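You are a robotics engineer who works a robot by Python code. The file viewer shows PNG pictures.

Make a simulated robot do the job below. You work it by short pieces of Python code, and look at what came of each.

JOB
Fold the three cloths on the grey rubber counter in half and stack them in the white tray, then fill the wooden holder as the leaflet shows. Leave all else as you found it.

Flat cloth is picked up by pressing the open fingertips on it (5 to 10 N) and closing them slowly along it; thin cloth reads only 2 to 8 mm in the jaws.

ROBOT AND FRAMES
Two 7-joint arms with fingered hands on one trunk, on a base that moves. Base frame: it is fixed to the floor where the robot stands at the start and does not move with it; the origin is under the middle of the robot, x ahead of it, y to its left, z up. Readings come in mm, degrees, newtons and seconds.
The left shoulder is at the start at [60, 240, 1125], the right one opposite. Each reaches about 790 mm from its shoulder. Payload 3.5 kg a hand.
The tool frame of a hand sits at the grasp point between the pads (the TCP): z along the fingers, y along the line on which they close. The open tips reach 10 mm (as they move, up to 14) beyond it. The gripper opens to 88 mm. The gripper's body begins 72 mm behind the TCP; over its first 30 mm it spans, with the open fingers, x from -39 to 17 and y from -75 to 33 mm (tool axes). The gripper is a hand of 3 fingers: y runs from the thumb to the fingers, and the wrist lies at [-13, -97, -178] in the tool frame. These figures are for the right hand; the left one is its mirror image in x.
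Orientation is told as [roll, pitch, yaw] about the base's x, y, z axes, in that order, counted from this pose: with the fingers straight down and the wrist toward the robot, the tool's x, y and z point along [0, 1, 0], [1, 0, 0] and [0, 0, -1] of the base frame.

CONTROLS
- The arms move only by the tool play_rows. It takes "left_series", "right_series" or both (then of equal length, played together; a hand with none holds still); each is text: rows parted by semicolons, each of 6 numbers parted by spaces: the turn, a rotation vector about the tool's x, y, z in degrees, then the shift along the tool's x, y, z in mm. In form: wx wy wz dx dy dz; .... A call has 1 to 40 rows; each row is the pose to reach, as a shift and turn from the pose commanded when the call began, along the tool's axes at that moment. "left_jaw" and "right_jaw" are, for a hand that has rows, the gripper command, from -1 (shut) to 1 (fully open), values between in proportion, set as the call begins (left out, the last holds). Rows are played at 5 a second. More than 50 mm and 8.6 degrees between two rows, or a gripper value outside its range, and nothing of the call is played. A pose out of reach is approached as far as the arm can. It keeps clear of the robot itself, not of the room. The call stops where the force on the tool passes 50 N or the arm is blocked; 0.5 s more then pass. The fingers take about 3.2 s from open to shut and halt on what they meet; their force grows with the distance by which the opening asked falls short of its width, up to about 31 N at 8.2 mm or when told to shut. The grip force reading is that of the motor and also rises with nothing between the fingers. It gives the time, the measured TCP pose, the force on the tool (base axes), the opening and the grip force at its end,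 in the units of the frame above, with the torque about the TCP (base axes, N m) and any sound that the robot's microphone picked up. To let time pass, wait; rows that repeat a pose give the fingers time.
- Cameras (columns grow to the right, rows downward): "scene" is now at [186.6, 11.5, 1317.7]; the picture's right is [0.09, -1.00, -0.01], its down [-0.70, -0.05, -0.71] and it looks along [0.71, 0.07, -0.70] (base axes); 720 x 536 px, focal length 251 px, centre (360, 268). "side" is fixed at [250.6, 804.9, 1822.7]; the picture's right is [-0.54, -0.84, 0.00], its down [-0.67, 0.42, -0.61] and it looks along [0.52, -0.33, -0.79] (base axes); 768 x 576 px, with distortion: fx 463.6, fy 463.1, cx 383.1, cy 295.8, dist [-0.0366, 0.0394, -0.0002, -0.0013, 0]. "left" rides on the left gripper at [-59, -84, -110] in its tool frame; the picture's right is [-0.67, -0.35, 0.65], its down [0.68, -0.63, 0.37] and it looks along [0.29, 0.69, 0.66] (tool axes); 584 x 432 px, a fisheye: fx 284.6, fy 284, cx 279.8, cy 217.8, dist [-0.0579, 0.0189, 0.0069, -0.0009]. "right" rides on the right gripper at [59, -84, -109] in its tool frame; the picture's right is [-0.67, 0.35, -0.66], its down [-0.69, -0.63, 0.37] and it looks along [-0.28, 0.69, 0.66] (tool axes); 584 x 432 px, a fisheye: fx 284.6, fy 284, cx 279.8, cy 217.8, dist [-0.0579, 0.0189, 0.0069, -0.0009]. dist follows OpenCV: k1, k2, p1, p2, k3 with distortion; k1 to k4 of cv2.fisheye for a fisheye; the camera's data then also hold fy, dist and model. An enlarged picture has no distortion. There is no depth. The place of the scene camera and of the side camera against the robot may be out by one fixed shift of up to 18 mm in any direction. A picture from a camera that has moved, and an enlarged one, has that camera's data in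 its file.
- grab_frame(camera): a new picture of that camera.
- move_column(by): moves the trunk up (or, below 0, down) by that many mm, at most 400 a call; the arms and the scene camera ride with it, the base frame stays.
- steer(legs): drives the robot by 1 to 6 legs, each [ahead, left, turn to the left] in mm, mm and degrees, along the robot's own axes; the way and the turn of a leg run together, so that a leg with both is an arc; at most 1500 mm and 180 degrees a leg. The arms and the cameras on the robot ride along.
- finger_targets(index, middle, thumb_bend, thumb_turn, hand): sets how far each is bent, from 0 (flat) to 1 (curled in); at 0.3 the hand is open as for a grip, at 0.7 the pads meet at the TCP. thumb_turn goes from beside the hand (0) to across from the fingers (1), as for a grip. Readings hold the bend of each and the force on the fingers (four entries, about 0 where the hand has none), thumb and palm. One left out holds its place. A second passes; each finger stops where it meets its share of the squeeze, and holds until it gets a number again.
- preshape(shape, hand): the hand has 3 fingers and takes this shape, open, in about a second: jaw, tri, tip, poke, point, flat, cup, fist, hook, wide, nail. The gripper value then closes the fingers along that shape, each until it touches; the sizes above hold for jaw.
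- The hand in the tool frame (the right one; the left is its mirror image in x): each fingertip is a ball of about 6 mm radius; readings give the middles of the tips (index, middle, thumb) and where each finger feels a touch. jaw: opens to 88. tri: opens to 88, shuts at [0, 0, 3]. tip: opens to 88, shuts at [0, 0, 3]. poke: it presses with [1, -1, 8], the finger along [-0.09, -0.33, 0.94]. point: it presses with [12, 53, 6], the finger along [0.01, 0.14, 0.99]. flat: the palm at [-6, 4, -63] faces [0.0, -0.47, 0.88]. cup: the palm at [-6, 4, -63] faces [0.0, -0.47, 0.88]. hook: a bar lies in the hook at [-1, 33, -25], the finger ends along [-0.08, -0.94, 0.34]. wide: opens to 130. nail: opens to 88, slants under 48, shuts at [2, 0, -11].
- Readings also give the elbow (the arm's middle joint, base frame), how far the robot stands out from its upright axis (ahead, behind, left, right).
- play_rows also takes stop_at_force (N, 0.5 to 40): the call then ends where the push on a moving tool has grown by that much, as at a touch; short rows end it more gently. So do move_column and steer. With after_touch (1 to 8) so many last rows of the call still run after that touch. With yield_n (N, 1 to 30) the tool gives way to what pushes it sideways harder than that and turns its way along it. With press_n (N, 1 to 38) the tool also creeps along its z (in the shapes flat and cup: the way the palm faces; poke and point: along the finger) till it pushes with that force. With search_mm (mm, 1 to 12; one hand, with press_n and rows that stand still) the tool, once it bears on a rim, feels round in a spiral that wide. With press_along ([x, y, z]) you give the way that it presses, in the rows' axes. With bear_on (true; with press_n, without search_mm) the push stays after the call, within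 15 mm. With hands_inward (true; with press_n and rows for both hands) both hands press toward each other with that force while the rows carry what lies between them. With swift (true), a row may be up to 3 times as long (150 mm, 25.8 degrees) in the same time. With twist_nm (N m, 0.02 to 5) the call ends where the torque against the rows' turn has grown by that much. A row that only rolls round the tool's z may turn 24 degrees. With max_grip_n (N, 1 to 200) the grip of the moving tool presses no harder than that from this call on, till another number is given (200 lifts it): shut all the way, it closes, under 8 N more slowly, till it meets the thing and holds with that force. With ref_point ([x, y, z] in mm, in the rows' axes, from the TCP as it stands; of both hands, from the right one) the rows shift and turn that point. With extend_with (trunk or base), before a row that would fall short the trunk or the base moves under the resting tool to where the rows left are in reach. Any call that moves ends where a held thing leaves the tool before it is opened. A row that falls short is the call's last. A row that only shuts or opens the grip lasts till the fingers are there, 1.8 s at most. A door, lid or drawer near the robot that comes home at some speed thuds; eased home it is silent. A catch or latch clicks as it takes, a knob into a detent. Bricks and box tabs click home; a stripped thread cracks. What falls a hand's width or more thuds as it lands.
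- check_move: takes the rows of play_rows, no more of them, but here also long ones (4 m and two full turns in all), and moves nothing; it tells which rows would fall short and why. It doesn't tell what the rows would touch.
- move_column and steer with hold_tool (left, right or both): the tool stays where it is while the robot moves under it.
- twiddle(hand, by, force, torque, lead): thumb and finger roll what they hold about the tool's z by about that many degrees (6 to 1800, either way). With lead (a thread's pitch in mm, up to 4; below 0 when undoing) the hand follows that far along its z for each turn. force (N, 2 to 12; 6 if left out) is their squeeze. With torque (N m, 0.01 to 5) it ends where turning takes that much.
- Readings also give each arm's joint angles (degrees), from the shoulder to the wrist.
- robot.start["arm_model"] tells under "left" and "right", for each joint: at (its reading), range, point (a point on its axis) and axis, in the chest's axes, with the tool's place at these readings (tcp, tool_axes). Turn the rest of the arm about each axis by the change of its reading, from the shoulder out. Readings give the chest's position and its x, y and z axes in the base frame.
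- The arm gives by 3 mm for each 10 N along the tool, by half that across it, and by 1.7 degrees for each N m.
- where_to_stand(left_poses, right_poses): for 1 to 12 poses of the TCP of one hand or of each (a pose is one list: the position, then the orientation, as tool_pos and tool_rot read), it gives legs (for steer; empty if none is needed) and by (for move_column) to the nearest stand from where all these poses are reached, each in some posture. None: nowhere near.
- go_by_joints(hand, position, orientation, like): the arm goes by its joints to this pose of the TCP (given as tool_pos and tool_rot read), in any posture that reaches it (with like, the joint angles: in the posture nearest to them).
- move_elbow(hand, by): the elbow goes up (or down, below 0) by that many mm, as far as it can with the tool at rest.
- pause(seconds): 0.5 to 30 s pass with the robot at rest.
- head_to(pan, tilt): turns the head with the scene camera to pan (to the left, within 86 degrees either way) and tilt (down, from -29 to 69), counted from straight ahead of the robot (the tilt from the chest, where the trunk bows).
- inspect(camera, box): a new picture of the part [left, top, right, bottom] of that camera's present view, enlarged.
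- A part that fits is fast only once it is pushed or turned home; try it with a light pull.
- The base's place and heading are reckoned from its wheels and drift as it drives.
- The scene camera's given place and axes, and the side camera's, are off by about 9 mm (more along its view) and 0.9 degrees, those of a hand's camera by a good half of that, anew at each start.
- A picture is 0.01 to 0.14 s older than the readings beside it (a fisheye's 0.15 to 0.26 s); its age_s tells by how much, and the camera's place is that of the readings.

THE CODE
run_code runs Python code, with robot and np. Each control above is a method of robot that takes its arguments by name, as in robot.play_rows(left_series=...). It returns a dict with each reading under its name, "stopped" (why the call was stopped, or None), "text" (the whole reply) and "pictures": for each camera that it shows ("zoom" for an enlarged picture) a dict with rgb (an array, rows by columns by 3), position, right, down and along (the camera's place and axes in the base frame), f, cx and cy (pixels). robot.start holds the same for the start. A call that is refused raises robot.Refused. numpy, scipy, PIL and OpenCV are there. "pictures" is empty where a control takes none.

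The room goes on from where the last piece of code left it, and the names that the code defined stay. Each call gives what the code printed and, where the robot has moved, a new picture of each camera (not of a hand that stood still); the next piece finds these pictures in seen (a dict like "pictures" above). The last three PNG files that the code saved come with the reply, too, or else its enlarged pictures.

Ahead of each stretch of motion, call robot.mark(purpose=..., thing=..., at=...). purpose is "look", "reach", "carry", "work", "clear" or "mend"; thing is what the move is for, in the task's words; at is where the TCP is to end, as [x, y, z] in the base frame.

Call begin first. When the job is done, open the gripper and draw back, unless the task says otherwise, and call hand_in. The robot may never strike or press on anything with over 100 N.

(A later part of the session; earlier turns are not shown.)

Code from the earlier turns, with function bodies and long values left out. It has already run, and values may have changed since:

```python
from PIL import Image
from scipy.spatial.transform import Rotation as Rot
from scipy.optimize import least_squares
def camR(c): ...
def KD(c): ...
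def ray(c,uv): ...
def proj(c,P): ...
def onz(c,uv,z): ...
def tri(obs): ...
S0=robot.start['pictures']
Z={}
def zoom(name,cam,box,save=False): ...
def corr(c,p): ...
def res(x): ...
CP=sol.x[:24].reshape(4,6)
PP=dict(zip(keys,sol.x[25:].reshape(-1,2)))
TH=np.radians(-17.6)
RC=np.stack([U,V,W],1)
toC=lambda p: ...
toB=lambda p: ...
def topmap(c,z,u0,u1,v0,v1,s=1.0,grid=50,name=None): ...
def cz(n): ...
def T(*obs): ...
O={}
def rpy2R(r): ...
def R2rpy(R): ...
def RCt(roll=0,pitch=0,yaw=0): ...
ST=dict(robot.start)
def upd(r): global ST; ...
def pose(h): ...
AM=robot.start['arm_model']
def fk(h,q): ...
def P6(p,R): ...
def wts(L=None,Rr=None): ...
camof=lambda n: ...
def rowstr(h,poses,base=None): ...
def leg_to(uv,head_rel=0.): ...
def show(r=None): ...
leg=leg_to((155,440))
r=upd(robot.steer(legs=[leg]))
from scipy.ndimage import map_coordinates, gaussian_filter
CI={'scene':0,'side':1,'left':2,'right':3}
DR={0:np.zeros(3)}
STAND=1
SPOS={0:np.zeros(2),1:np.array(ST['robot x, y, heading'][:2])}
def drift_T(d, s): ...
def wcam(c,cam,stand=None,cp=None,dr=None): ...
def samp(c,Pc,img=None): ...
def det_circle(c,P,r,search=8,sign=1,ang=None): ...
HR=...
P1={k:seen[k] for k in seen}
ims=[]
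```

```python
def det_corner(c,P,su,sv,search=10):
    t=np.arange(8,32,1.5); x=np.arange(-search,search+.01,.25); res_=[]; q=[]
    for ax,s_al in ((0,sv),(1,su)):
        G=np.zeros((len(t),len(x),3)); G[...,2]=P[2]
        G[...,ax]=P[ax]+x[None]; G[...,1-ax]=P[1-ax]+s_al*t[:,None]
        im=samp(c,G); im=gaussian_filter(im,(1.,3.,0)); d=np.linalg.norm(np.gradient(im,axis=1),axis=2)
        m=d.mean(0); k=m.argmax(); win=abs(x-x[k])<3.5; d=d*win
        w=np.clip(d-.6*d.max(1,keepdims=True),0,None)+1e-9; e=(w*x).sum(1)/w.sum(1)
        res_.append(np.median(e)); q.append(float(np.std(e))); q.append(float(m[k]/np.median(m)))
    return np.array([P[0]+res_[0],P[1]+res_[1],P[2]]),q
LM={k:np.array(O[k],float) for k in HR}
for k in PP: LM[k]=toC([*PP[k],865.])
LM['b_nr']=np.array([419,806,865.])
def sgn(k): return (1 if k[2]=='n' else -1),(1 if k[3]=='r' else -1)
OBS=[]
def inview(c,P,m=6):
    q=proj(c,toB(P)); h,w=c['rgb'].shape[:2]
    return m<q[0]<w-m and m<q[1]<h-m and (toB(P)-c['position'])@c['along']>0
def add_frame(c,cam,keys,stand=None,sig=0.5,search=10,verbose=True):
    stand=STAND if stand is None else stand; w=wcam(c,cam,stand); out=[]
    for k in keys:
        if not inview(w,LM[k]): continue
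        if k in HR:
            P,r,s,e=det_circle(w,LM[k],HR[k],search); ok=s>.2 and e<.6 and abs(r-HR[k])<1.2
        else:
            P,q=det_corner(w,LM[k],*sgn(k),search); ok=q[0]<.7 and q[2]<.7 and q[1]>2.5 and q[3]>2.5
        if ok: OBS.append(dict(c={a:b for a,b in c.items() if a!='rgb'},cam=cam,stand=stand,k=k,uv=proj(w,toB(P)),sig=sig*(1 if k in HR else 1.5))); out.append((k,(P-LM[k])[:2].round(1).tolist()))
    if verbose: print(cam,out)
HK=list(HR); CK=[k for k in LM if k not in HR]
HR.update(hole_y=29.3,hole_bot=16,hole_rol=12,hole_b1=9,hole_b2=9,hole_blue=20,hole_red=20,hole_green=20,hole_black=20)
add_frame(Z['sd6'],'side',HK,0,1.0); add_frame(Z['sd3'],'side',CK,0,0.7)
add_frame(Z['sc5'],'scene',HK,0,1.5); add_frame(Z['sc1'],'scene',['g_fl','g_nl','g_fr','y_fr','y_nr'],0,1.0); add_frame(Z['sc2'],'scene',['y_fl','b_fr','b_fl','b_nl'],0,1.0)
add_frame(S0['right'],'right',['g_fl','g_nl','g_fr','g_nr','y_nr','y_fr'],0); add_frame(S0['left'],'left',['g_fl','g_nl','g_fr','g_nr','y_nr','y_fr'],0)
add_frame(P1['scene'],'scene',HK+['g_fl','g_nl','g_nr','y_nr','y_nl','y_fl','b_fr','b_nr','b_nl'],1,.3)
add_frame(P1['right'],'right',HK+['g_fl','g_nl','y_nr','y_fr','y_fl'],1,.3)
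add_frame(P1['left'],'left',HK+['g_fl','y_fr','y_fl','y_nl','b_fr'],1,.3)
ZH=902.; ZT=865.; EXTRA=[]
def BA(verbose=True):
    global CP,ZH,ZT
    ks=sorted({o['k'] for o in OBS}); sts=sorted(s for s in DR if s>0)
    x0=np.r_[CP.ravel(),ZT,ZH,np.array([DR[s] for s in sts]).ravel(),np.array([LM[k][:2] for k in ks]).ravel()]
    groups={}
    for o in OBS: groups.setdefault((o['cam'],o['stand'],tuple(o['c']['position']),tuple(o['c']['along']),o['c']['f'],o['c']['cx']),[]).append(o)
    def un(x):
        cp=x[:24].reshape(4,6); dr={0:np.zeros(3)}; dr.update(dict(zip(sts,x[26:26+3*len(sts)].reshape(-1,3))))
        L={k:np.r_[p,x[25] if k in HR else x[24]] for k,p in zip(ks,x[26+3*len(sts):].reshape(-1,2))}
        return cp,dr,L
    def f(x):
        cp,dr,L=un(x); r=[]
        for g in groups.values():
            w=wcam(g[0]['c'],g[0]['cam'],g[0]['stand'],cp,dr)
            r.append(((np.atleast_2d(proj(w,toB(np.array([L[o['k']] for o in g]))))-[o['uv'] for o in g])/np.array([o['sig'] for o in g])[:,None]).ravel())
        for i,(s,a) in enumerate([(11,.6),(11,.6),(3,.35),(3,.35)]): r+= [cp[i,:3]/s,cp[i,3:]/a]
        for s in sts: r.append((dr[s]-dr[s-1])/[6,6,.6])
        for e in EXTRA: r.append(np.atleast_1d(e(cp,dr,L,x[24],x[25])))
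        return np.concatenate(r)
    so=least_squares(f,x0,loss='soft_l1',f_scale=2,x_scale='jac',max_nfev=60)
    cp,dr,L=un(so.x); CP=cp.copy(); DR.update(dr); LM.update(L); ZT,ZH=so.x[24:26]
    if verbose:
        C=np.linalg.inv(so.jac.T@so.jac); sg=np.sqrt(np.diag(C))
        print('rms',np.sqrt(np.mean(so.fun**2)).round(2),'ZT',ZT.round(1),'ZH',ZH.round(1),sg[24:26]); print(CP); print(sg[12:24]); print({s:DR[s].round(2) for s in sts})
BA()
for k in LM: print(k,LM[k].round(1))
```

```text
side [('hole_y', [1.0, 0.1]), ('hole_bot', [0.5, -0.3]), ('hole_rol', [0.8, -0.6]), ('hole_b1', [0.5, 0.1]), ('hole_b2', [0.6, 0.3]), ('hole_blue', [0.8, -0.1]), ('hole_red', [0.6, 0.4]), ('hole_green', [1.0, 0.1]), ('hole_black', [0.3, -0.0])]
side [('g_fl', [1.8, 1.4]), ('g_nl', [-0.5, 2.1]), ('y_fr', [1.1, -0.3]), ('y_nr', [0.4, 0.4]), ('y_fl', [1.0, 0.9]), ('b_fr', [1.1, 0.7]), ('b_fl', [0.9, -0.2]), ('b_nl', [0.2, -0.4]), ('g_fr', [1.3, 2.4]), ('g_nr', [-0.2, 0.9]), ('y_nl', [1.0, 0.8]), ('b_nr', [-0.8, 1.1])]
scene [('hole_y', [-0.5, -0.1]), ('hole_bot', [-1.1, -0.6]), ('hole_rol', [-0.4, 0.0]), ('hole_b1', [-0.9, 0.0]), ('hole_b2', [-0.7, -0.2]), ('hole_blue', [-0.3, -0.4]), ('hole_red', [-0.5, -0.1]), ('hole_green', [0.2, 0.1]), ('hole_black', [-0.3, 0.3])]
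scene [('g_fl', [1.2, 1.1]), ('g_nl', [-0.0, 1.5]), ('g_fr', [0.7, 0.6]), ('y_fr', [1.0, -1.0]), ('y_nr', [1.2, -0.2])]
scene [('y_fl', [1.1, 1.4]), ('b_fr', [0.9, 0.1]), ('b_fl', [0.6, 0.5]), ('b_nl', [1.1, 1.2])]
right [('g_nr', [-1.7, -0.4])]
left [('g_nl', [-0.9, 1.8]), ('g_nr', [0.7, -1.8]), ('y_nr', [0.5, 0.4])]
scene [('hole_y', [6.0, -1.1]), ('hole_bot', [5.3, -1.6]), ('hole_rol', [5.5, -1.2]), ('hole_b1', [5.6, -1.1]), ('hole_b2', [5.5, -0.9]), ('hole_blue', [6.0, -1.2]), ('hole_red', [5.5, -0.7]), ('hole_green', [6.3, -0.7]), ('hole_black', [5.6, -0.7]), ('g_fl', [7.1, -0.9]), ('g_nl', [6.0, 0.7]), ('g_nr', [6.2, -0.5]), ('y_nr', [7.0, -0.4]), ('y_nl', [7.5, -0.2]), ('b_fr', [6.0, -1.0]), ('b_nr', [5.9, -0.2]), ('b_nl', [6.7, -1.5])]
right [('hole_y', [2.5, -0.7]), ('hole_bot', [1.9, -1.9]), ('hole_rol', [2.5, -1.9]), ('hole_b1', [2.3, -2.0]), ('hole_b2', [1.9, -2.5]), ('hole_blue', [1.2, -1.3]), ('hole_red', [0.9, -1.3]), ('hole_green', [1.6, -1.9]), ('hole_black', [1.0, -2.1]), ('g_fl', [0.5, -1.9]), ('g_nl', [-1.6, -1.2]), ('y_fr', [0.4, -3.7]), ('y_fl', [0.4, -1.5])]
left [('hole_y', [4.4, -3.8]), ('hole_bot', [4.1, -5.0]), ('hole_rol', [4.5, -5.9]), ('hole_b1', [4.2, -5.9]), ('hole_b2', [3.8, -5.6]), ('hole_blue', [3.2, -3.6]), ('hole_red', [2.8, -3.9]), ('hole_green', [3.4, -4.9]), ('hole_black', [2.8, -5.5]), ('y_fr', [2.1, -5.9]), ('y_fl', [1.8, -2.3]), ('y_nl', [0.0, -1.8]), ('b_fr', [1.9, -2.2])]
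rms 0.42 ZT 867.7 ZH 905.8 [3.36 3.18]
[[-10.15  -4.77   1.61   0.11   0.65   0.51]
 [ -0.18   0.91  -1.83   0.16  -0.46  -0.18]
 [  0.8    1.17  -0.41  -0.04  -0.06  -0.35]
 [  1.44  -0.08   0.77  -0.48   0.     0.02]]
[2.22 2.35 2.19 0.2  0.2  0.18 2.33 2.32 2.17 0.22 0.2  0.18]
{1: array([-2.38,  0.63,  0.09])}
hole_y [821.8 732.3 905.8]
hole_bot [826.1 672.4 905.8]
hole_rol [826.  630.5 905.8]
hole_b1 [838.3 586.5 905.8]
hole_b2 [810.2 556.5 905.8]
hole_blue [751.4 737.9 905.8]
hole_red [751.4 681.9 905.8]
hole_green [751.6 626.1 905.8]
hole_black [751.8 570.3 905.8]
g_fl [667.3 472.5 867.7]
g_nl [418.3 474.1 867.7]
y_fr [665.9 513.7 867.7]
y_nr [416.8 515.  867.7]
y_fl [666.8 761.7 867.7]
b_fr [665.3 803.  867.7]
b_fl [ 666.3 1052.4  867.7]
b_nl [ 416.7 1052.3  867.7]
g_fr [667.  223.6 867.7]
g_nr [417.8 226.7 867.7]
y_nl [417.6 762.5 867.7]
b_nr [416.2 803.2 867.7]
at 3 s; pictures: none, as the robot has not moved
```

```python
from scipy.spatial.transform import Slerp
from scipy.interpolate import PchipInterpolator
def w2t(pC,RCm):   # world counter frame -> told base frame
    R,t=drift_T(DR[STAND],STAND); return R.T@(toB(pC)-t), R.T@RC@RCm
def wpose(h):
    p,Rr=pose(h); R,t=drift_T(DR[STAND],STAND); return toC(R@p+t), RC.T@R@Rr
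def Q(roll=0,pitch=0,yaw=0): return rpy2R([roll,pitch,yaw])
def dense(wps,n=400):
    P=np.array([w[0] for w in wps],float); Rs=Rot.from_matrix(np.array([w[1] for w in wps]))
    seg=np.maximum(np.linalg.norm(np.diff(P,axis=0),axis=1),np.degrees((Rs[:-1].inv()*Rs[1:]).magnitude())*5.5)+1e-3
    s=np.r_[0,np.cumsum(seg)]; t=np.linspace(0,s[-1],n)
    Pd=PchipInterpolator(s,P)(t); Rd=Slerp(s,Rs)(t)
    c=np.r_[0,np.cumsum(np.maximum(np.linalg.norm(np.diff(Pd,axis=0),axis=1),np.degrees((Rd[:-1].inv()*Rd[1:]).magnitude())*5.5)+1e-6)]
    return c,Pd,Rd
def profile(L,step,a0=.45,a1=.3):
    n=max(1,int(np.ceil(L/step)))
    while True:
        w=np.ones(n)
        if n>=3: w[0]=a0+.1; w[-1]=a1
        if n>=5: w[1]=.85; w[-2]=.65
        if L/w.sum()<=step: break
        n+=1
    return np.cumsum(w)/w.sum()
def sample(d,fr):
    c,Pd,Rd=d; out=[]; sl=Slerp(c,Rd)
    for f in fr:
        x=min(f*c[-1],c[-1]); out.append((np.array([np.interp(x,c,Pd[:,k]) for k in range(3)]),sl(x).as_matrix()))
    return out
def plan(left=None,right=None,step=40,start=None):
    D={h:dense([(start or {}).get(h,wpose(h))]+list(w)) for h,w in (('left',left),('right',right)) if w}
    fr=profile(max(d[0][-1] for d in D.values()),step)
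    return {h:sample(d,fr) for h,d in D.items()}
def series(pl,base=None): return {h+'_series':rowstr(h,[w2t(*x) for x in ps],(base or {}).get(h)) for h,ps in pl.items()}
def chk(pl):
    r=robot.check_move(**series(pl)); print('CHECK',len(list(pl.values())[0]),'rows:',' | '.join(l for l in r['text'].split('\n') if 'fingertips at' not in l)); return r
def jaw(mm): return float(np.clip(mm/44-1,-1,1))
def show(r=None,hs=('left','right')):
    if r is not None: print('stopped:',r.get('stopped'), [l for l in r['text'].split('\n') if not l.startswith(('left_','right_','time','trunk t','robot x','stands','chest','head'))])
    for h in hs:
        p,R=wpose(h); print(h,'C',p.round(1),'rpy',R2rpy(R).round(1),'F',toC(ST[h+'_wrist_force']).round(1),'w',ST[h+'_width'],'g',ST[h+'_grip_force'],'elb',toC(ST[h+'_elbow']).round(0),'q',ST[h+'_joint angles'])
        print('    tips',ST[h+'_fingertips'],'ff',ST[h+'_finger forces'])
    x,y,hd=ST['robot x, y, heading']; print('base',toC([x,y,0])[:2].round(1),round(hd-np.degrees(TH),1),'chest',toC(ST['chest position']).round(0),'t',ST['time'])
def play(pl,quiet=False,**kw):
    r=upd(robot.play_rows(**series(pl),**kw))
    if not quiet: show(r,list(pl))
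    return r
def mark(purpose,thing,pC): robot.mark(purpose=purpose,thing=thing,at=[round(float(x),1) for x in w2t(np.array(pC,float),np.eye(3))[0]])
pl=plan(left=[((548,520,965),Q()),((542,444,905),Q())],right=[((545,290,970),Q()),((542,254,905),Q())])
r=chk(pl)
```

```text
CHECK 11 rows: right hand would fall short: row 7, 8, 9, 10, 11 (row 7: joint 3, 4 at its end (1 is at the shoulder); short by 5.0 mm and 1.0 degrees; another posture of the arm reaches the last pose; with extend_with the robot looks for a place from which the rows are in reach)
at 3 s; pictures: scene, side
```

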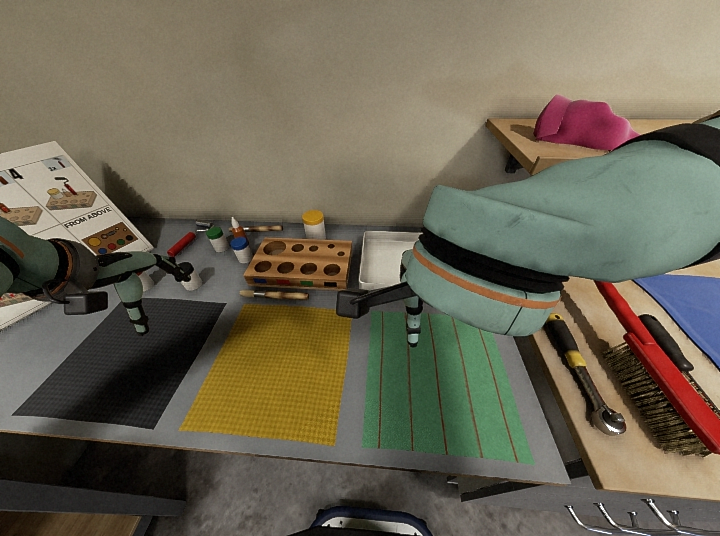

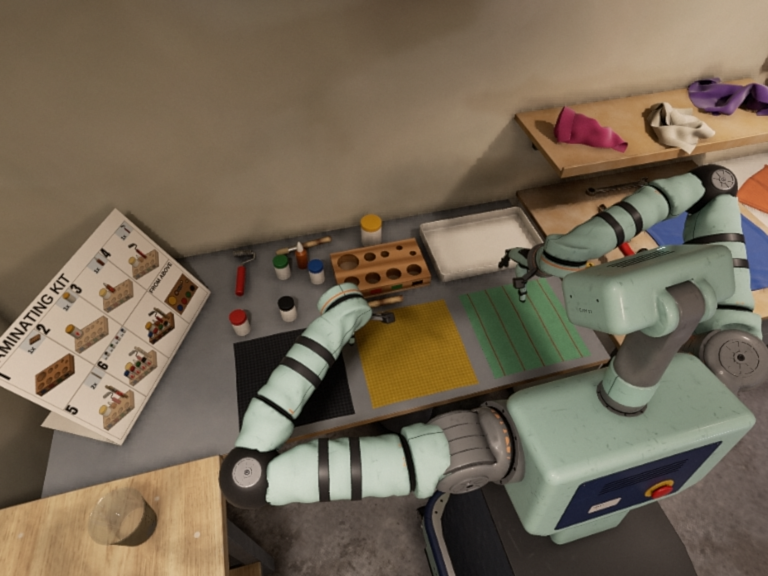

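```python
def chest():
    return np.array(ST['chest position'],float),np.array(ST['chest axes'],float).T
def fkB(h,q,ch=None):
    cp,cR=ch or chest(); p,R,pts,axs=fk(h,q); return cp+cR@p,cR@R,cp+pts@cR.T,axs@cR.T
for h in ('left','right'): print(h,fkB(h,ST[h+'_joint angles'])[0],ST[h+'_tool_pos'])
LIM=np.array(AM['left']['range'])
def ik(h,p,R,q0,ch=None,iters=60,center=0.0,mg=2):
    q=np.array(q0,float); mid=LIM.mean(1); half=(LIM[:,1]-LIM[:,0])/2
    for it in range(iters):
        pp,RR,pts,axs=fkB(h,q,ch); e=np.r_[(p-pp)/300,Rot.from_matrix(R@RR.T).as_rotvec()]
        J=np.vstack([np.cross(axs,pp-pts).T/300,axs.T])
        Ji=J.T@np.linalg.inv(J@J.T+2e-4*np.eye(6)); dq=Ji@e
        if center and it<iters-10: dq+=(np.eye(7)-Ji@J)@(-center*((q-mid)/half)**5)
        m=abs(dq).max(); dq*=min(1,.3/max(m,1e-9)); q=np.clip(q+np.degrees(dq),LIM[:,0]+mg,LIM[:,1]-mg)
        if not center and np.linalg.norm(e)<3e-4: break
    pp,RR,pts,axs=fkB(h,q,ch)
    return q,float(np.linalg.norm(p-pp)),float(np.degrees(Rot.from_matrix(R@RR.T).magnitude())),pts
def iks(h,pC,Rm,n=40,ch=None,seed=0,pr=True):
    p,R=w2t(np.array(pC,float),Rm); rng=np.random.default_rng(seed); out=[]
    for i in range(n):
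        q,e,a,pts=ik(h,p,R,rng.uniform(LIM[:,0],LIM[:,1])*.8,ch)
        if e<1 and a<.5: out.append((q,toC(pts[3]),np.minimum(q-LIM[:,0],LIM[:,1]-q).min()))
    out.sort(key=lambda x:x[1][2])
    if pr:
        for q,el,m in out: print('  ',q.round(0),'elbow',el.round(0),'margin',round(m))
    return out
o=iks('right',(542,254,875),Q(),60)
print('tray'); o=iks('right',(800,254,885),Q(0,-20,0),30)
```

```text
left [ 770.43  580.51 1017.02] [773.5, 581.0, 1014.1]
right [ 651.87  233.43 1049.97] [654.9, 233.5, 1047.5]
   [ 15.  -1.  -5. 142. 117. 143. 129.] elbow [270. 214. 828.] margin 2
   [  15.   -2.   -4.  142.   48. -143.   59.] elbow [269. 221. 828.] margin 2
   [ 15.  -4.  -3. 142. 115. 142. 126.] elbow [268. 232. 829.] margin 2
   [  15.  -10.   -1.  142.   41. -140.   49.] elbow [264. 259. 832.] margin 2
   [  17.   11.   -9.  142.   59. -144.   76.] elbow [283. 153. 834.] margin 2
   [  15.  -13.    0.  142.   38. -138.   44.] elbow [262. 275. 836.] margin 2
   [  17.   15.  -11.  142.   61. -144.   80.] elbow [288. 134. 839.] margin 2
   [  15.  -16.    2.  142.   35. -137.   40.] elbow [261. 290. 840.] margin 2
   [  18.   18.  -12.  142.   63. -143.   82.] elbow [291. 123. 843.] margin 2
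   [  15.  -19.    3.  142.   33. -135.   37.] elbow [260. 301. 843.] margin 2
   [ 15. -19.   3. 142. 111. 135. 115.] elbow [260. 304. 844.] margin 2
   [  15.  -21.    4.  142.   30. -134.   33.] elbow [259. 312. 848.] margin 2
   [  15.  -21.    4.  142.   30. -134.   33.] elbow [259. 312. 848.] margin 2
   [  15.  -21.    4.  142.   30. -134.   33.] elbow [259. 312. 848.] margin 2
   [  15.  -21.    4.  142.   30. -134.   33.] elbow [259. 312. 848.] margin 2
   [  15.  -21.    4.  142.   30. -134.   33.] elbow [259. 312. 848.] margin 2
   [  15.  -21.    4.  142.   30. -134.   33.] elbow [259. 312. 848.] margin 2
tray
   [ 41.   0.   8.  94.  17. -80.  26.] elbow [398. 224. 882.] margin 23
   [ 42.  -4.  13.  94.  15. -79.  21.] elbow [397. 243. 884.] margin 19
   [ 45. -12.  22.  94.  10. -77.  11.] elbow [396. 283. 893.] margin 11
   [ 45. -13.  24.  94.  10. -77.   9.] elbow [396. 288. 895.] margin 10
   [ 49. -19.  32.  95.   6. -75.   0.] elbow [397. 319. 909.] margin 4
   [ 49. -20.  33.  95.   6. -75.  -0.] elbow [397. 322. 911.] margin 3
   [ 44.  29. -20.  94.  31. -79.  58.] elbow [420.  99. 922.] margin 50
   [ 49.  40. -34.  95.  35. -75.  71.] elbow [434.  59. 965.] margin 49
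   [ 50.  40. -35.  95.  35. -75.  71.] elbow [435.  58. 967.] margin 49
   [ 51.  42. -38.  95.  36. -74.  74.] elbow [438.  51. 977.] margin 49
   [ 79.  57. -82.  96.  39. -62. 104.] elbow [ 476.   30. 1109.] margin 48
   [119. -21. 144.  95. 148.  47.  70.] elbow [ 461.  406. 1158.] margin 2
   [119. -21. 144.  95.  -8. -47. -86.] elbow [ 461.  406. 1158.] margin 2
   [119. -21. 145.  95.  -7. -47. -86.] elbow [ 461.  405. 1160.] margin 2
   [119. -21. 145.  95. 148.  47.  69.] elbow [ 461.  405. 1160.] margin 2
   [ 110.   50. -128.   95.   33.  -48.  137.] elbow [ 503.   96. 1219.] margin 19
   [ 119.   42. -143.   95.   28.  -44.  154.] elbow [ 509.  141. 1248.] margin 4
at 3 s; pictures: none, as the robot has not moved
```

```python
CH0=chest(); B0=np.array(ST['robot x, y, heading'])
def chest_at(u,v,hd=0,dz=0):
    dth=TH+np.radians(hd)-np.radians(B0[2]); R=Rot.from_euler('z',dth).as_matrix()
    return toB([u,v,dz])+R@(CH0[0]-np.r_[B0[:2],0]), R@CH0[1]
def manifold(h,pC,Rm,ch,q0,nst=400):
    p,R=w2t(np.array(pC,float),Rm); res=[]
    for i in range(50):
        rng=np.random.default_rng(i); q,e,a,pts=ik(h,p,R,rng.uniform(LIM[:,0],LIM[:,1])*.7,ch,iters=50,center=.15)
        if e<1 and a<.5:
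            if not any(abs(q-x[0]).max()<12 for x in res): res.append((q,toC(pts[3]),np.minimum(q-LIM[:,0],LIM[:,1]-q).min()))
    for q,el,m in sorted(res,key=lambda x:-x[2])[:6]: print('  ',q.round(0),'elbow',el.round(0),'margin',round(m))
ch=chest_at(125,380)
for nm,h,p,Rm in [('R green','right',(542,254,875),Q()),('R green up','right',(570,254,1010),Q()),('R yellow','right',(542,544,875),Q()),('R tray','right',(880,254,975),Q(0,-35,0)),('L green','left',(542,444,875),Q()),('L yellow','left',(542,733,875),Q()),('L tray','left',(880,444,975),Q(0,-35,0)),('L trayF','left',(875,444,885),Q(0,-20,0))]:
    print(nm); manifold(h,p,Rm,ch,None)
```

```text
R green
   [ 20. -11. -12. 132. 110. 136. 134.] elbow [257. 207. 840.] margin 12
   [  20.   -9.  -13.  132.   34. -137.   59.] elbow [261. 198. 839.] margin 12
   [  23.    2.  -17.  133.   46. -143.   75.] elbow [282. 145. 838.] margin 11
   [  30.   20.  -26.  133.   62. -144.   97.] elbow [322.  65. 864.] margin 11
   [  56.   51.  -56.  134.   72. -120.  122.] elbow [ 408.  -40. 1010.] margin 10
   [  71.   57.  -72.  135.   71. -108.  128.] elbow [ 432.  -45. 1076.] margin 9
R green up
   [  79.   58.  -51.  131.  101. -124.  125.] elbow [ 445.  -38. 1125.] margin 13
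   [  92.   64.  -67.  131.   97. -108.  123.] elbow [ 437.  -44. 1183.] margin 13
   [103.  66. -79. 132.  95. -98. 122.] elbow [ 429.  -41. 1223.] margin 12
   [ 120.   67. -100.  132. -136.   82. -106.] elbow [ 415.  -24. 1282.] margin 12
   [ 104.   67.  -81.  132. -144.   96. -117.] elbow [ 428.  -40. 1227.] margin 12
   [115.  67. -94. 132.  92. -87. 121.] elbow [ 419.  -30. 1265.] margin 12
R yellow
   [ 104.    4.  -90.   86.   87. -101.  142.] elbow [ 482.  259. 1138.] margin 27
   [  92.    2.  -79.   86.   81. -115.  140.] elbow [ 480.  247. 1081.] margin 25
   [ 121.    1. -105.   86. -132.   80.  -83.] elbow [ 460.  290. 1209.] margin 24
   [  72.   -5.  -61.   86.  148.  133. -147.] elbow [439. 251. 987.] margin 16
   [  63.  -11.  -53.   85.   54. -136.  122.] elbow [406. 265. 952.] margin 12
   [ 106.    4.  -92.   86. -152.   98.  -97.] elbow [ 480.  262. 1149.] margin 12
R tray
   [ 87.  40. -78.  70.  29. -55. 100.] elbow [ 489.   52. 1111.] margin 63
   [ 78.  37. -61.  70.  26. -57.  89.] elbow [ 483.   53. 1072.] margin 60
   [ 68.  27. -36.  69.  18. -59.  69.] elbow [ 469.   79. 1011.] margin 50
   [ 63.  18. -19.  69.  11. -59.  54.] elbow [458. 114. 979.] margin 41
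   [ 61.   8.  -5.  69.   5. -57.  40.] elbow [447. 153. 962.] margin 31
   [ 61.  -1.  10.  69.  -1. -55.  27.] elbow [439. 193. 957.] margin 22
L green
   [  30.    4.  -29.  127.   49. -146.   91.] elbow [312. 609. 851.] margin 17
   [  43.   24.  -42.  128.   70. -145.  118.] elbow [382. 694. 906.] margin 16
   [  58.   38.  -57.  129.   75. -131.  129.] elbow [431. 735. 984.] margin 15
   [  77.   45.  -76.  129.   75. -114.  137.] elbow [ 466.  742. 1074.] margin 15
   [  22.  -12.  -22.  127.   27. -135.   65.] elbow [266. 537. 846.] margin 11
   [ 22. -13. -21. 127. 106. 135. 143.] elbow [263. 532. 846.] margin 10
L yellow
   [-47. 126.  25. 125.  45. -34. 101.] elbow [ 283.  868. 1254.] margin 19
   [  5.  70.  -0. 129.  71. -83.  64.] elbow [ 208.  899. 1018.] margin 15
   [   7.   50.    9.  129.   74. -102.   57.] elbow [208. 849. 934.] margin 15
   [  10.   35.   16.  129.   74. -116.   51.] elbow [221. 792. 882.] margin 15
   [ 14.  93. -22. 130.  64. -59.  76.] elbow [ 232.  916. 1135.] margin 14
   [  16.   95.  -25.  130. -147.   58. -134.] elbow [ 234.  915. 1142.] margin 14
L tray
   [ 89.  31. -77.  64.  30. -58. 101.] elbow [ 499.  655. 1108.] margin 54
   [ 81.  28. -61.  64.  24. -60.  90.] elbow [ 492.  653. 1070.] margin 51
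   [ 72.  21. -41.  63.  15. -61.  75.] elbow [ 480.  634. 1024.] margin 44
   [ 68.  14. -26.  63.   8. -60.  63.] elbow [468. 610. 997.] margin 37
   [ 65.   4.  -9.  63.  -1. -57.  49.] elbow [454. 572. 977.] margin 27
   [ 65.  -5.   6.  63.  -9. -53.  36.] elbow [441. 535. 972.] margin 18
L trayF
   [ 90.  24. -87.  48.  49. -48.  88.] elbow [ 500.  617. 1095.] margin 46
   [ 83.  22. -69.  48.  41. -53.  80.] elbow [ 494.  620. 1066.] margin 45
   [ 75.  17. -45.  47.  28. -57.  68.] elbow [ 482.  608. 1027.] margin 40
   [ 70.   9. -23.  47.  15. -58.  55.] elbow [ 469.  584. 1002.] margin 32
   [ 68.  -0.  -1.  47.   1. -57.  42.] elbow [456. 550. 989.] margin 23
   [ 69.  -6.  12.  47.  -8. -55.  34.] elbow [449. 529. 988.] margin 17
at 3 s; pictures: none, as the robot has not moved
```

```python
def drive(uv,hd=0,**kw):
    global STAND
    p,_=w2t(np.array([uv[0],uv[1],0.]),np.eye(3)); t=toC(p)
    leg=leg_to(t[:2],hd-DR[STAND][2]); r=upd(robot.steer(legs=[leg],**kw))
    R,tt=drift_T(DR[STAND],STAND); STAND+=1; SPOS[STAND]=np.array(ST['robot x, y, heading'][:2]); c=np.r_[SPOS[STAND],0]
    DR[STAND]=np.r_[(R@c+tt-c)[:2],DR[STAND-1][2]]
    print('leg',np.round(leg,1)); return r
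r=drive((122,378)); show(r)
P2={k:v for k,v in r['pictures'].items()}
add_frame(P2['scene'],'scene',HK+CK,None,.3); add_frame(P2['right'],'right',HK+CK,None,.3); add_frame(P2['left'],'left',HK+CK,None,.3)
BA()
pl=plan(left=[((545,500,950),Q()),((542,444,905),Q())],right=[((540,275,960),Q()),((542,254,905),Q())])
r=chk(pl)
```

```text
leg [-29.1 -65.4  -0.5]
stopped: None []
left C [ 534.7  720.3 1013.1] rpy [-0.1  0.1 -0.1] F [0.2 0.3 0.9] w 87.5 g 0.1 elb [ 223.  916. 1143.] q [7.4, 92.1, 16.3, 132.7, 99.7, -87.0, 73.4]
    tips [[-4.7, 48.5, 1.0], [8.8, 50.3, 2.8], [0.3, -49.7, 0.7]] ff [0.0, 0.0, 0.1, 0.0, 0.1, 0.1]
right C [ 523.6  353.5 1047. ] rpy [ 0.   0.1 -0. ] F [ 2.5 -0.8 -0.9] w 87.8 g 0.1 elb [ 458.   61. 1287.] q [120.7, 48.5, -83.0, 128.4, -135.9, 103.3, -104.3]
    tips [[4.8, 49.3, 2.1], [-9.5, 49.6, 3.3], [-0.2, -49.2, 1.0]] ff [0.0, 0.0, 0.1, 0.0, 0.0, 0.0]
base [123.6 381. ] -0.2 chest [ 143.  377. 1131.] t 4.5
Traceback (most recent call last):
  File "code21", line 11, in <module>
    add_frame(P2['scene'],'scene',HK+CK,None,.3); add_frame(P2['right'],'right',HK+CK,None,.3); add_frame(P2['left'],'left',HK+CK,None,.3)
              ~~^^^^^^^^^
KeyError: 'scene'
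at 5 s; pictures: scene, right, left, side
```

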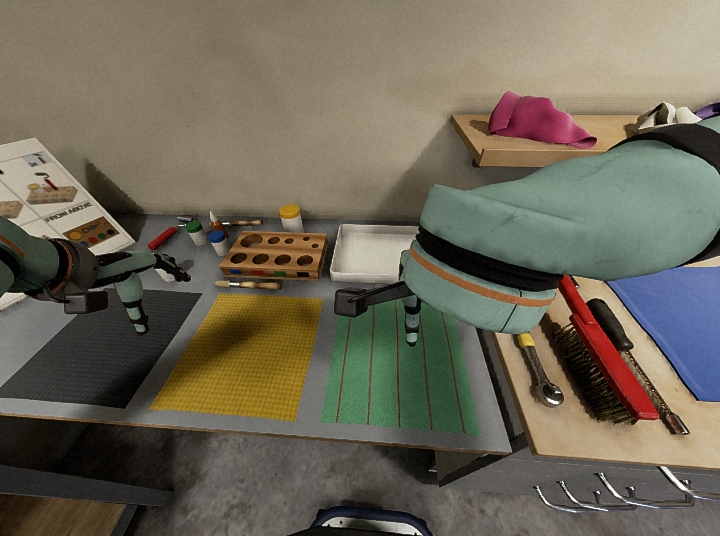

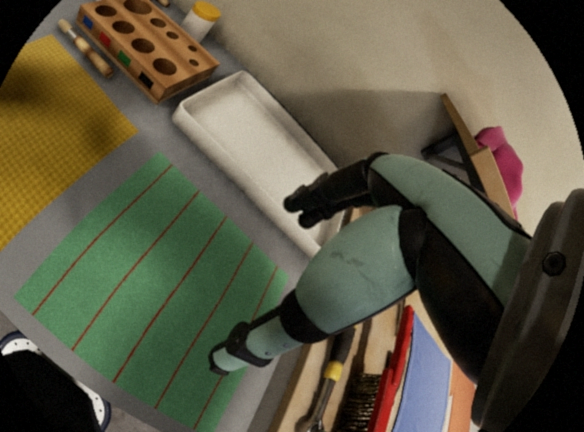

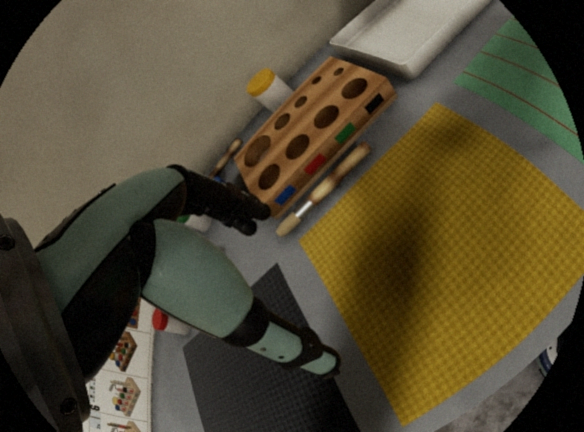

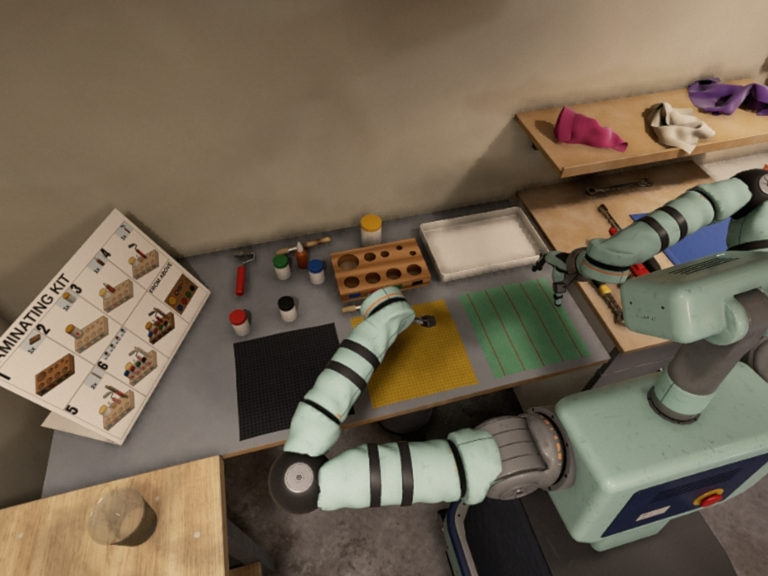

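```python
P2=dict(seen)
add_frame(P2['scene'],'scene',HK+CK,None,.3); add_frame(P2['right'],'right',HK+CK,None,.3); add_frame(P2['left'],'left',HK+CK,None,.3)
BA()
pl=plan(left=[((545,500,950),Q()),((542,444,905),Q())],right=[((540,275,960),Q()),((542,254,905),Q())])
r=chk(pl)
```

```text
scene [('hole_y', [0.7, 0.3]), ('hole_bot', [0.8, 0.4]), ('hole_rol', [0.8, 0.2]), ('hole_b1', [0.4, 0.4]), ('hole_b2', [0.0, 0.6]), ('hole_blue', [0.4, 0.3]), ('hole_red', [0.7, 0.4]), ('hole_green', [0.9, 0.4]), ('hole_black', [0.7, 0.5]), ('g_nl', [0.7, 0.0]), ('y_nr', [0.5, 0.4]), ('b_fr', [0.4, -0.1]), ('g_nr', [0.1, -0.2]), ('y_nl', [0.9, 0.3]), ('b_nr', [0.5, -0.0])]
right [('hole_bot', [-2.8, 0.3]), ('hole_rol', [-2.2, 1.4]), ('hole_b1', [-2.2, 2.0]), ('hole_b2', [-1.7, 2.4]), ('hole_blue', [-1.9, -1.2]), ('hole_red', [-1.5, -0.0]), ('hole_green', [-1.3, 1.2]), ('hole_black', [-1.0, 2.2]), ('g_fl', [1.6, 3.7]), ('g_nl', [2.9, 3.6]), ('y_fr', [0.4, 3.2])]
left [('hole_y', [-4.0, 2.6]), ('hole_bot', [-3.5, 3.8]), ('hole_rol', [-3.0, 4.2]), ('hole_b1', [-2.8, 4.9]), ('hole_b2', [-2.4, 5.3]), ('hole_blue', [-2.4, 2.6]), ('hole_red', [-2.0, 3.7]), ('hole_green', [-1.8, 4.3]), ('hole_black', [-1.5, 5.0]), ('g_fl', [0.8, 6.0]), ('y_fr', [0.4, 4.9]), ('b_fr', [-1.0, 1.5]), ('b_fl', [-2.0, -3.5])]
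rms 0.96 ZT 868.3 ZH 907.1 [3.34 3.17]
[[-12.29  -7.59   1.78   0.11   0.61   0.45]
 [ -0.49  -0.6   -5.12   0.13  -0.65  -0.18]
 [  0.41   0.99  -1.01   0.13  -0.61  -0.15]
 [  0.87   1.1    1.61  -0.01   0.01   0.44]]
[2.2  2.32 2.22 0.19 0.16 0.17 2.28 2.33 2.22 0.19 0.19 0.17]
{1: array([-2.66,  1.65,  0.22]), 2: array([-3.9 ,  0.78,  0.06])}
CHECK 10 rows: every row is in reach
at 5 s; pictures: scene, side
```

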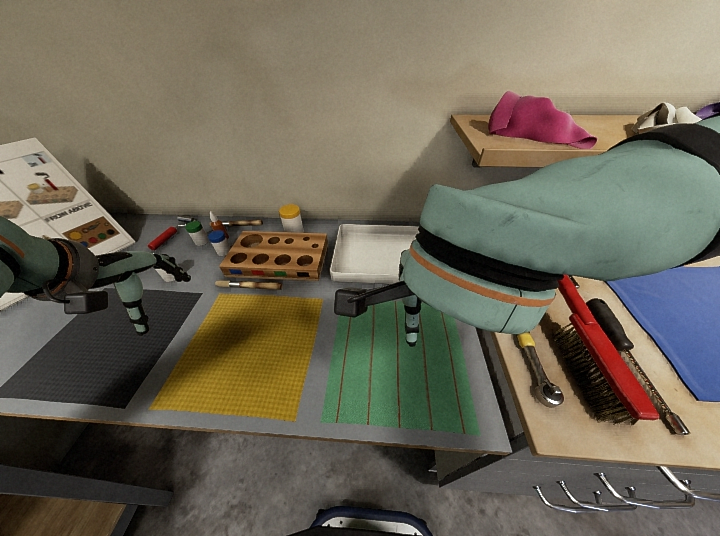

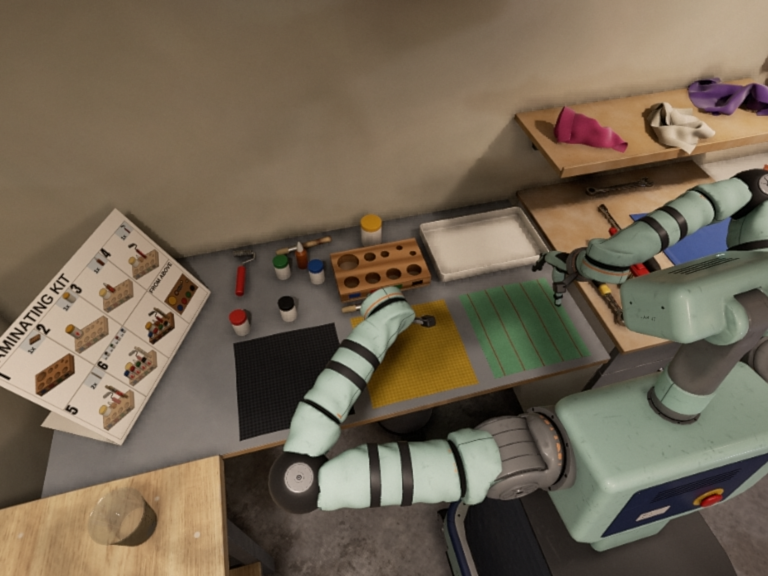

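```python
def grab(cam):
    r=robot.grab_frame(camera=cam); return r['pictures'][cam]
def resid():
    g={}
    for o in OBS:
        w=wcam(o['c'],o['cam'],o['stand']); g.setdefault((o['cam'],o['stand'],tuple(np.round(o['c']['position'])),round(o['c']['f'])),[]).append(proj(w,toB(LM[o['k']]))-o['uv'])
    for k,v in g.items(): v=np.array(v); print(k[0],k[1],np.array(k[2]),k[3],len(v),'mean',v.mean(0).round(2),'rms',np.sqrt((v**2).mean()).round(2))
resid()
P3={k:grab(k) for k in ('scene','left','right')}
for k in P3:
    print(k,P3[k]['position'],P2[k]['position'],P3[k]['along'].round(4).tolist(),P2[k]['along'].round(4).tolist(),P3[k]['age_s'])
    n=len(OBS); add_frame(P3[k],k,HK+CK,None,.3); del OBS[n:]
    add_frame(P2[k],k,HK+CK,None,.3); del OBS[n:]
```

```text
side 0 [ 251.  805. 1823.] 1543 9 mean [ 0.04 -0.02] rms 0.2
side 0 [ 251.  805. 1823.] 861 12 mean [-0.06  0.03] rms 0.36
scene 0 [ 187.   12. 1318.] 1719 9 mean [-0.23 -0.26] rms 0.61
scene 0 [ 187.   12. 1318.] 790 5 mean [-0.2  -1.12] rms 1.23
scene 0 [ 187.   12. 1318.] 821 4 mean [1.19 0.77] rms 1.08
right 0 [ 320.   36. 1155.] 285 1 mean [0.04 0.02] rms 0.03
left 0 [ 332.  287. 1122.] 285 3 mean [0.79 0.6 ] rms 0.8
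scene 1 [ 457.  330. 1318.] 251 17 mean [0.46 0.08] rms 0.41
right 1 [ 592.  314. 1156.] 285 13 mean [-0.03  0.05] rms 0.35
left 1 [ 676.  550. 1124.] 285 13 mean [-0.12  0.37] rms 0.35
scene 2 [ 410.  276. 1318.] 251 15 mean [-0.54 -0.05] rms 0.43
right 2 [ 546.  258. 1156.] 285 11 mean [0.04 0.01] rms 0.45
left 2 [ 632.  494. 1123.] 285 13 mean [ 0.11 -0.45] rms 0.45
scene [ 410.3  275.6 1317.8] [ 410.3  275.6 1317.8] [0.699, -0.1491, -0.6993] [0.699, -0.1491, -0.6993] 0.02
scene [('hole_y', [-0.3, -1.6]), ('hole_bot', [0.1, -1.3]), ('hole_rol', [0.2, -1.5]), ('hole_b1', [-0.1, -1.4]), ('hole_b2', [-0.2, -1.1]), ('hole_blue', [-0.3, -1.1]), ('hole_red', [0.2, -1.1]), ('hole_green', [0.6, -1.2]), ('hole_black', [0.6, -1.2]), ('g_nl', [-0.9, -1.2]), ('y_nr', [-0.2, -0.9]), ('b_fr', [-0.4, -1.3]), ('g_nr', [-1.0, -1.3]), ('y_nl', [0.4, -0.5]), ('b_nr', [0.3, -1.0])]
scene [('hole_y', [-0.2, -1.5]), ('hole_bot', [0.1, -1.4]), ('hole_rol', [0.2, -1.5]), ('hole_b1', [0.0, -1.4]), ('hole_b2', [-0.1, -1.2]), ('hole_blue', [-0.3, -1.1]), ('hole_red', [0.2, -1.2]), ('hole_green', [0.6, -1.2]), ('hole_black', [0.6, -1.2]), ('g_nl', [-0.7, -1.2]), ('y_nr', [-0.1, -0.7]), ('b_fr', [-0.4, -1.3]), ('g_nr', [-0.7, -1.2]), ('y_nl', [0.5, -0.4]), ('b_nr', [0.3, -1.0])]
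left [ 632.4  493.7 1123.3] [ 632.4  493.7 1123.3] [0.7476, 0.0571, -0.6617] [0.7476, 0.0571, -0.6617] 0.243
left [('hole_y', [-0.5, 0.0]), ('hole_bot', [-0.9, 0.4]), ('hole_rol', [-0.9, 0.4]), ('hole_b1', [-1.2, 0.7]), ('hole_b2', [-1.2, 1.2]), ('hole_blue', [-0.4, 0.0]), ('hole_red', [-0.7, 0.6]), ('hole_green', [-0.8, 1.0]), ('hole_black', [-1.0, 1.4]), ('g_fl', [-0.5, 1.8]), ('y_fr', [-0.0, 1.5]), ('y_fl', [0.2, 0.2]), ('b_fr', [0.3, -0.2]), ('b_fl', [0.2, -1.0])]
left [('hole_y', [-0.8, -0.1]), ('hole_bot', [-1.0, 0.4]), ('hole_rol', [-0.9, 0.4]), ('hole_b1', [-1.1, 0.7]), ('hole_b2', [-1.3, 1.2]), ('hole_blue', [-0.5, 0.1]), ('hole_red', [-0.7, 0.6]), ('hole_green', [-0.8, 1.0]), ('hole_black', [-1.0, 1.4]), ('g_fl', [-0.7, 2.3]), ('y_fr', [0.1, 1.4]), ('y_fl', [0.4, 0.1]), ('b_fr', [0.3, -0.2]), ('b_fl', [0.4, -0.6])]
right [ 545.9  258.3 1155.6] [ 545.9  258.3 1155.6] [0.5745, -0.4823, -0.6613] [0.5745, -0.4823, -0.6613] 0.241
right [('hole_bot', [-0.7, -0.6]), ('hole_rol', [-0.7, -0.3]), ('hole_b1', [-0.7, -0.1]), ('hole_b2', [-0.6, 0.0]), ('hole_blue', [-0.5, -1.5]), ('hole_red', [-0.6, -1.1]), ('hole_green', [-0.6, -0.7]), ('hole_black', [-0.7, -0.3]), ('g_fl', [-0.2, 0.0]), ('g_nl', [1.2, 1.0]), ('y_fr', [0.2, 0.2])]
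right [('hole_bot', [-0.7, -0.5]), ('hole_rol', [-0.6, -0.3]), ('hole_b1', [-0.8, -0.1]), ('hole_b2', [-0.8, -0.1]), ('hole_blue', [-0.7, -1.7]), ('hole_red', [-0.6, -1.1]), ('hole_green', [-0.7, -0.8]), ('hole_black', [-0.7, -0.3]), ('g_fl', [0.0, 0.2]), ('g_nl', [1.4, 1.0]), ('y_fr', [0.1, 0.2])]
at 5 s; pictures: none, as the robot has not moved
```

```python
OBS[:]=[o for o in OBS if not (o['stand']==1 and o['cam'] in('left','right'))]
BA(); resid()
for k in ('g_fl','g_nl','g_fr','g_nr'): print(k,LM[k].round(1))
um=np.mean([LM[k][0] for k in ('g_fl','g_nl','g_fr','g_nr')]); vm=np.mean([LM[k][1] for k in ('g_fl','g_nl','g_fr','g_nr')]); print(um,vm)
pl=plan(left=[((um+2,vm+150,950),Q()),((um,vm+95,900),Q())],right=[((um-2,vm-75,960),Q()),((um,vm-95,900),Q())])
mark('reach','green cloth',(um,vm,875))
r=play(pl,left_jaw=jaw(50),right_jaw=jaw(50))
```

```text
rms 0.39 ZT 866.0 ZH 903.6 [3.44 3.28]
[[-13.77  -6.96   5.12  -0.02   0.62   0.44]
 [ -2.53   0.05  -1.04   0.03  -0.53  -0.34]
 [ -0.21   1.35  -0.9    0.01  -0.19  -0.19]
 [  1.6    1.19   1.48  -0.24  -0.11   0.24]]
[2.28 2.4  2.25 0.21 0.21 0.17 2.41 2.39 2.26 0.21 0.22 0.19]
{1: array([-4.97, -0.19,  0.2 ]), 2: array([-5.06, -0.65,  0.22])}
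side 0 [ 251.  805. 1823.] 1543 9 mean [-0.11 -0.04] rms 0.14
side 0 [ 251.  805. 1823.] 861 12 mean [0.14 0.06] rms 0.26
scene 0 [ 187.   12. 1318.] 1719 9 mean [ 0.05 -0.35] rms 0.32
scene 0 [ 187.   12. 1318.] 790 5 mean [ 0.42 -0.94] rms 0.99
scene 0 [ 187.   12. 1318.] 821 4 mean [0.09 0.67] rms 0.56
right 0 [ 320.   36. 1155.] 285 1 mean [-0.15 -0.1 ] rms 0.13
left 0 [ 332.  287. 1122.] 285 3 mean [0.51 1.12] rms 0.91
scene 1 [ 457.  330. 1318.] 251 17 mean [-0.02  0.01] rms 0.13
scene 2 [ 410.  276. 1318.] 251 15 mean [-0.04  0.05] rms 0.09
right 2 [ 546.  258. 1156.] 285 11 mean [0.01 0.  ] rms 0.08
left 2 [ 632.  494. 1123.] 285 13 mean [-0.03 -0.07] rms 0.11
g_fl [668.1 476.4 866. ]
g_nl [419.1 477.  866. ]
g_fr [667.9 228.1 866. ]
g_nr [419.1 228.5 866. ]
543.5364341579915 352.49329811670316
stopped: None ["left joints allow a turn about the tool's z of: [180.0, -20.0]", "right joints allow a turn about the tool's z of: [320.0, -60.0]"]
left C [543.1 447.5 901.1] rpy [-0.1  0.2  0. ] F [ 0.1  0.8 -0.2] w 49.7 g 0.2 elb [ 455.  745. 1037.] q [68.0, 43.2, -61.7, 131.1, 82.4, -128.3, 134.9]
    tips [[-5.0, 31.6, 2.6], [9.0, 30.8, 3.7], [1.2, -32.3, 2.9]] ff [0.1, 0.0, 0.1, 0.0, 0.0, 0.0]
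right C [542.9 257.  901. ] rpy [-0.   0.1  0.2] F [ 3.4 -1.1 -0.8] w 52.4 g 0.1 elb [ 453.  -18. 1196.] q [100.2, 59.4, -98.8, 136.3, -162.1, 90.8, -96.9]
    tips [[4.9, 30.4, 4.2], [-8.7, 30.8, 3.3], [0.5, -32.1, 3.7]] ff [0.0, 0.0, 0.0, 0.1, 0.1, 0.0]
base [123.7 381.3] -0.2 chest [ 144.  377. 1131.] t 7.6
at 8 s; pictures: scene, right, left, side
```

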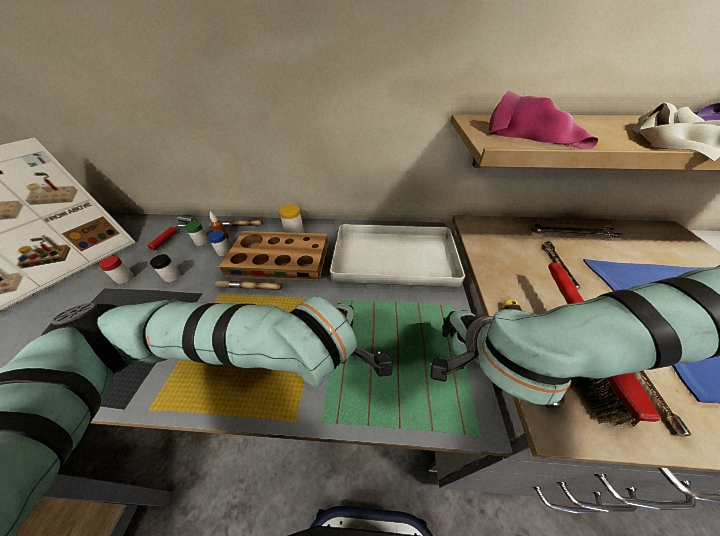

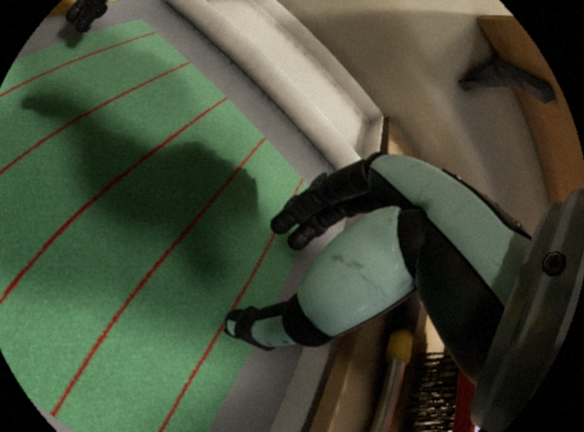

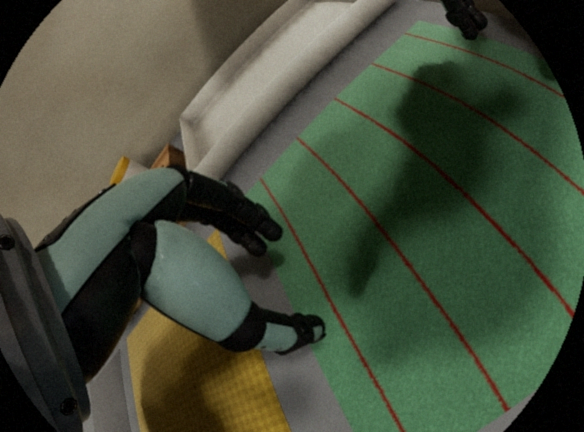

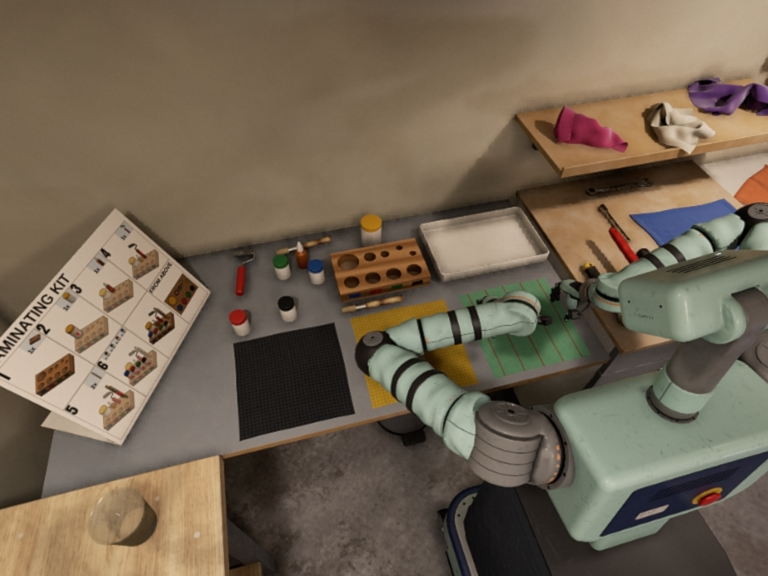

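```python
P4={k:grab(k) for k in ('scene','left','right')}
add_frame(P4['left'],'left',['g_fl','g_fr'],None,.4); add_frame(P4['right'],'right',['g_fl','g_fr'],None,.4); add_frame(P4['scene'],'scene',HK+['g_fr','g_nl','g_nr','y_nr','y_nl'],None,.3)
BA()
ims=[topmap(wcam(P4[c],c),ZT,400,700,190,520,2,50) for c in ('left','right')]
Image.fromarray(np.hstack(ims)).save('m.png')
def both(wps,vm,half=95): return dict(left=[((u,vm+half,z),Q(0,p,0)) for u,z,p in wps],right=[((u,vm-half,z),Q(0,p,0)) for u,z,p in wps])
pl=plan(**both([(um,875,0),(um,1010,0),(750,1030,-25),(880,985,-35),(780,885,-15)],vm))
r=chk(pl)
pl=plan(**both([(um,875,0),(um,1000,0),(750,970,-15),(875,885,-15)],vm))
r=chk(pl)
```

```text
left [('g_fr', [-0.6, -2.9])]
right [('g_fl', [-1.3, 0.4])]
scene [('hole_y', [0.1, -0.1]), ('hole_bot', [0.6, -0.1]), ('hole_rol', [0.2, -0.3]), ('hole_b1', [0.3, -0.1]), ('hole_b2', [0.7, -0.2]), ('hole_blue', [0.5, 0.0]), ('hole_red', [0.2, -0.2]), ('hole_green', [0.3, -0.2]), ('hole_black', [0.3, -0.2]), ('g_nl', [-0.1, -0.5]), ('g_nr', [-0.4, 0.1]), ('y_nr', [-0.1, -0.3]), ('y_nl', [-0.2, -0.2])]
rms 0.4 ZT 865.4 ZH 902.9 [2.44 2.51]
[[-13.85  -6.74   4.33  -0.04   0.67   0.53]
 [ -4.59  -1.04  -3.17  -0.    -0.47  -0.27]
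 [ -0.31   1.81  -0.58   0.08  -0.18  -0.1 ]
 [  2.06   1.53   1.6   -0.32  -0.21   0.33]]
[2.27 2.35 2.17 0.21 0.19 0.15 2.35 2.3  2.26 0.18 0.19 0.18]
{1: array([-3.91, -0.19,  0.21]), 2: array([-4.17, -0.75,  0.24])}
CHECK 19 rows: every row is in reach
CHECK 15 rows: every row is in reach
at 8 s; pictures: scene, side, m.png
```

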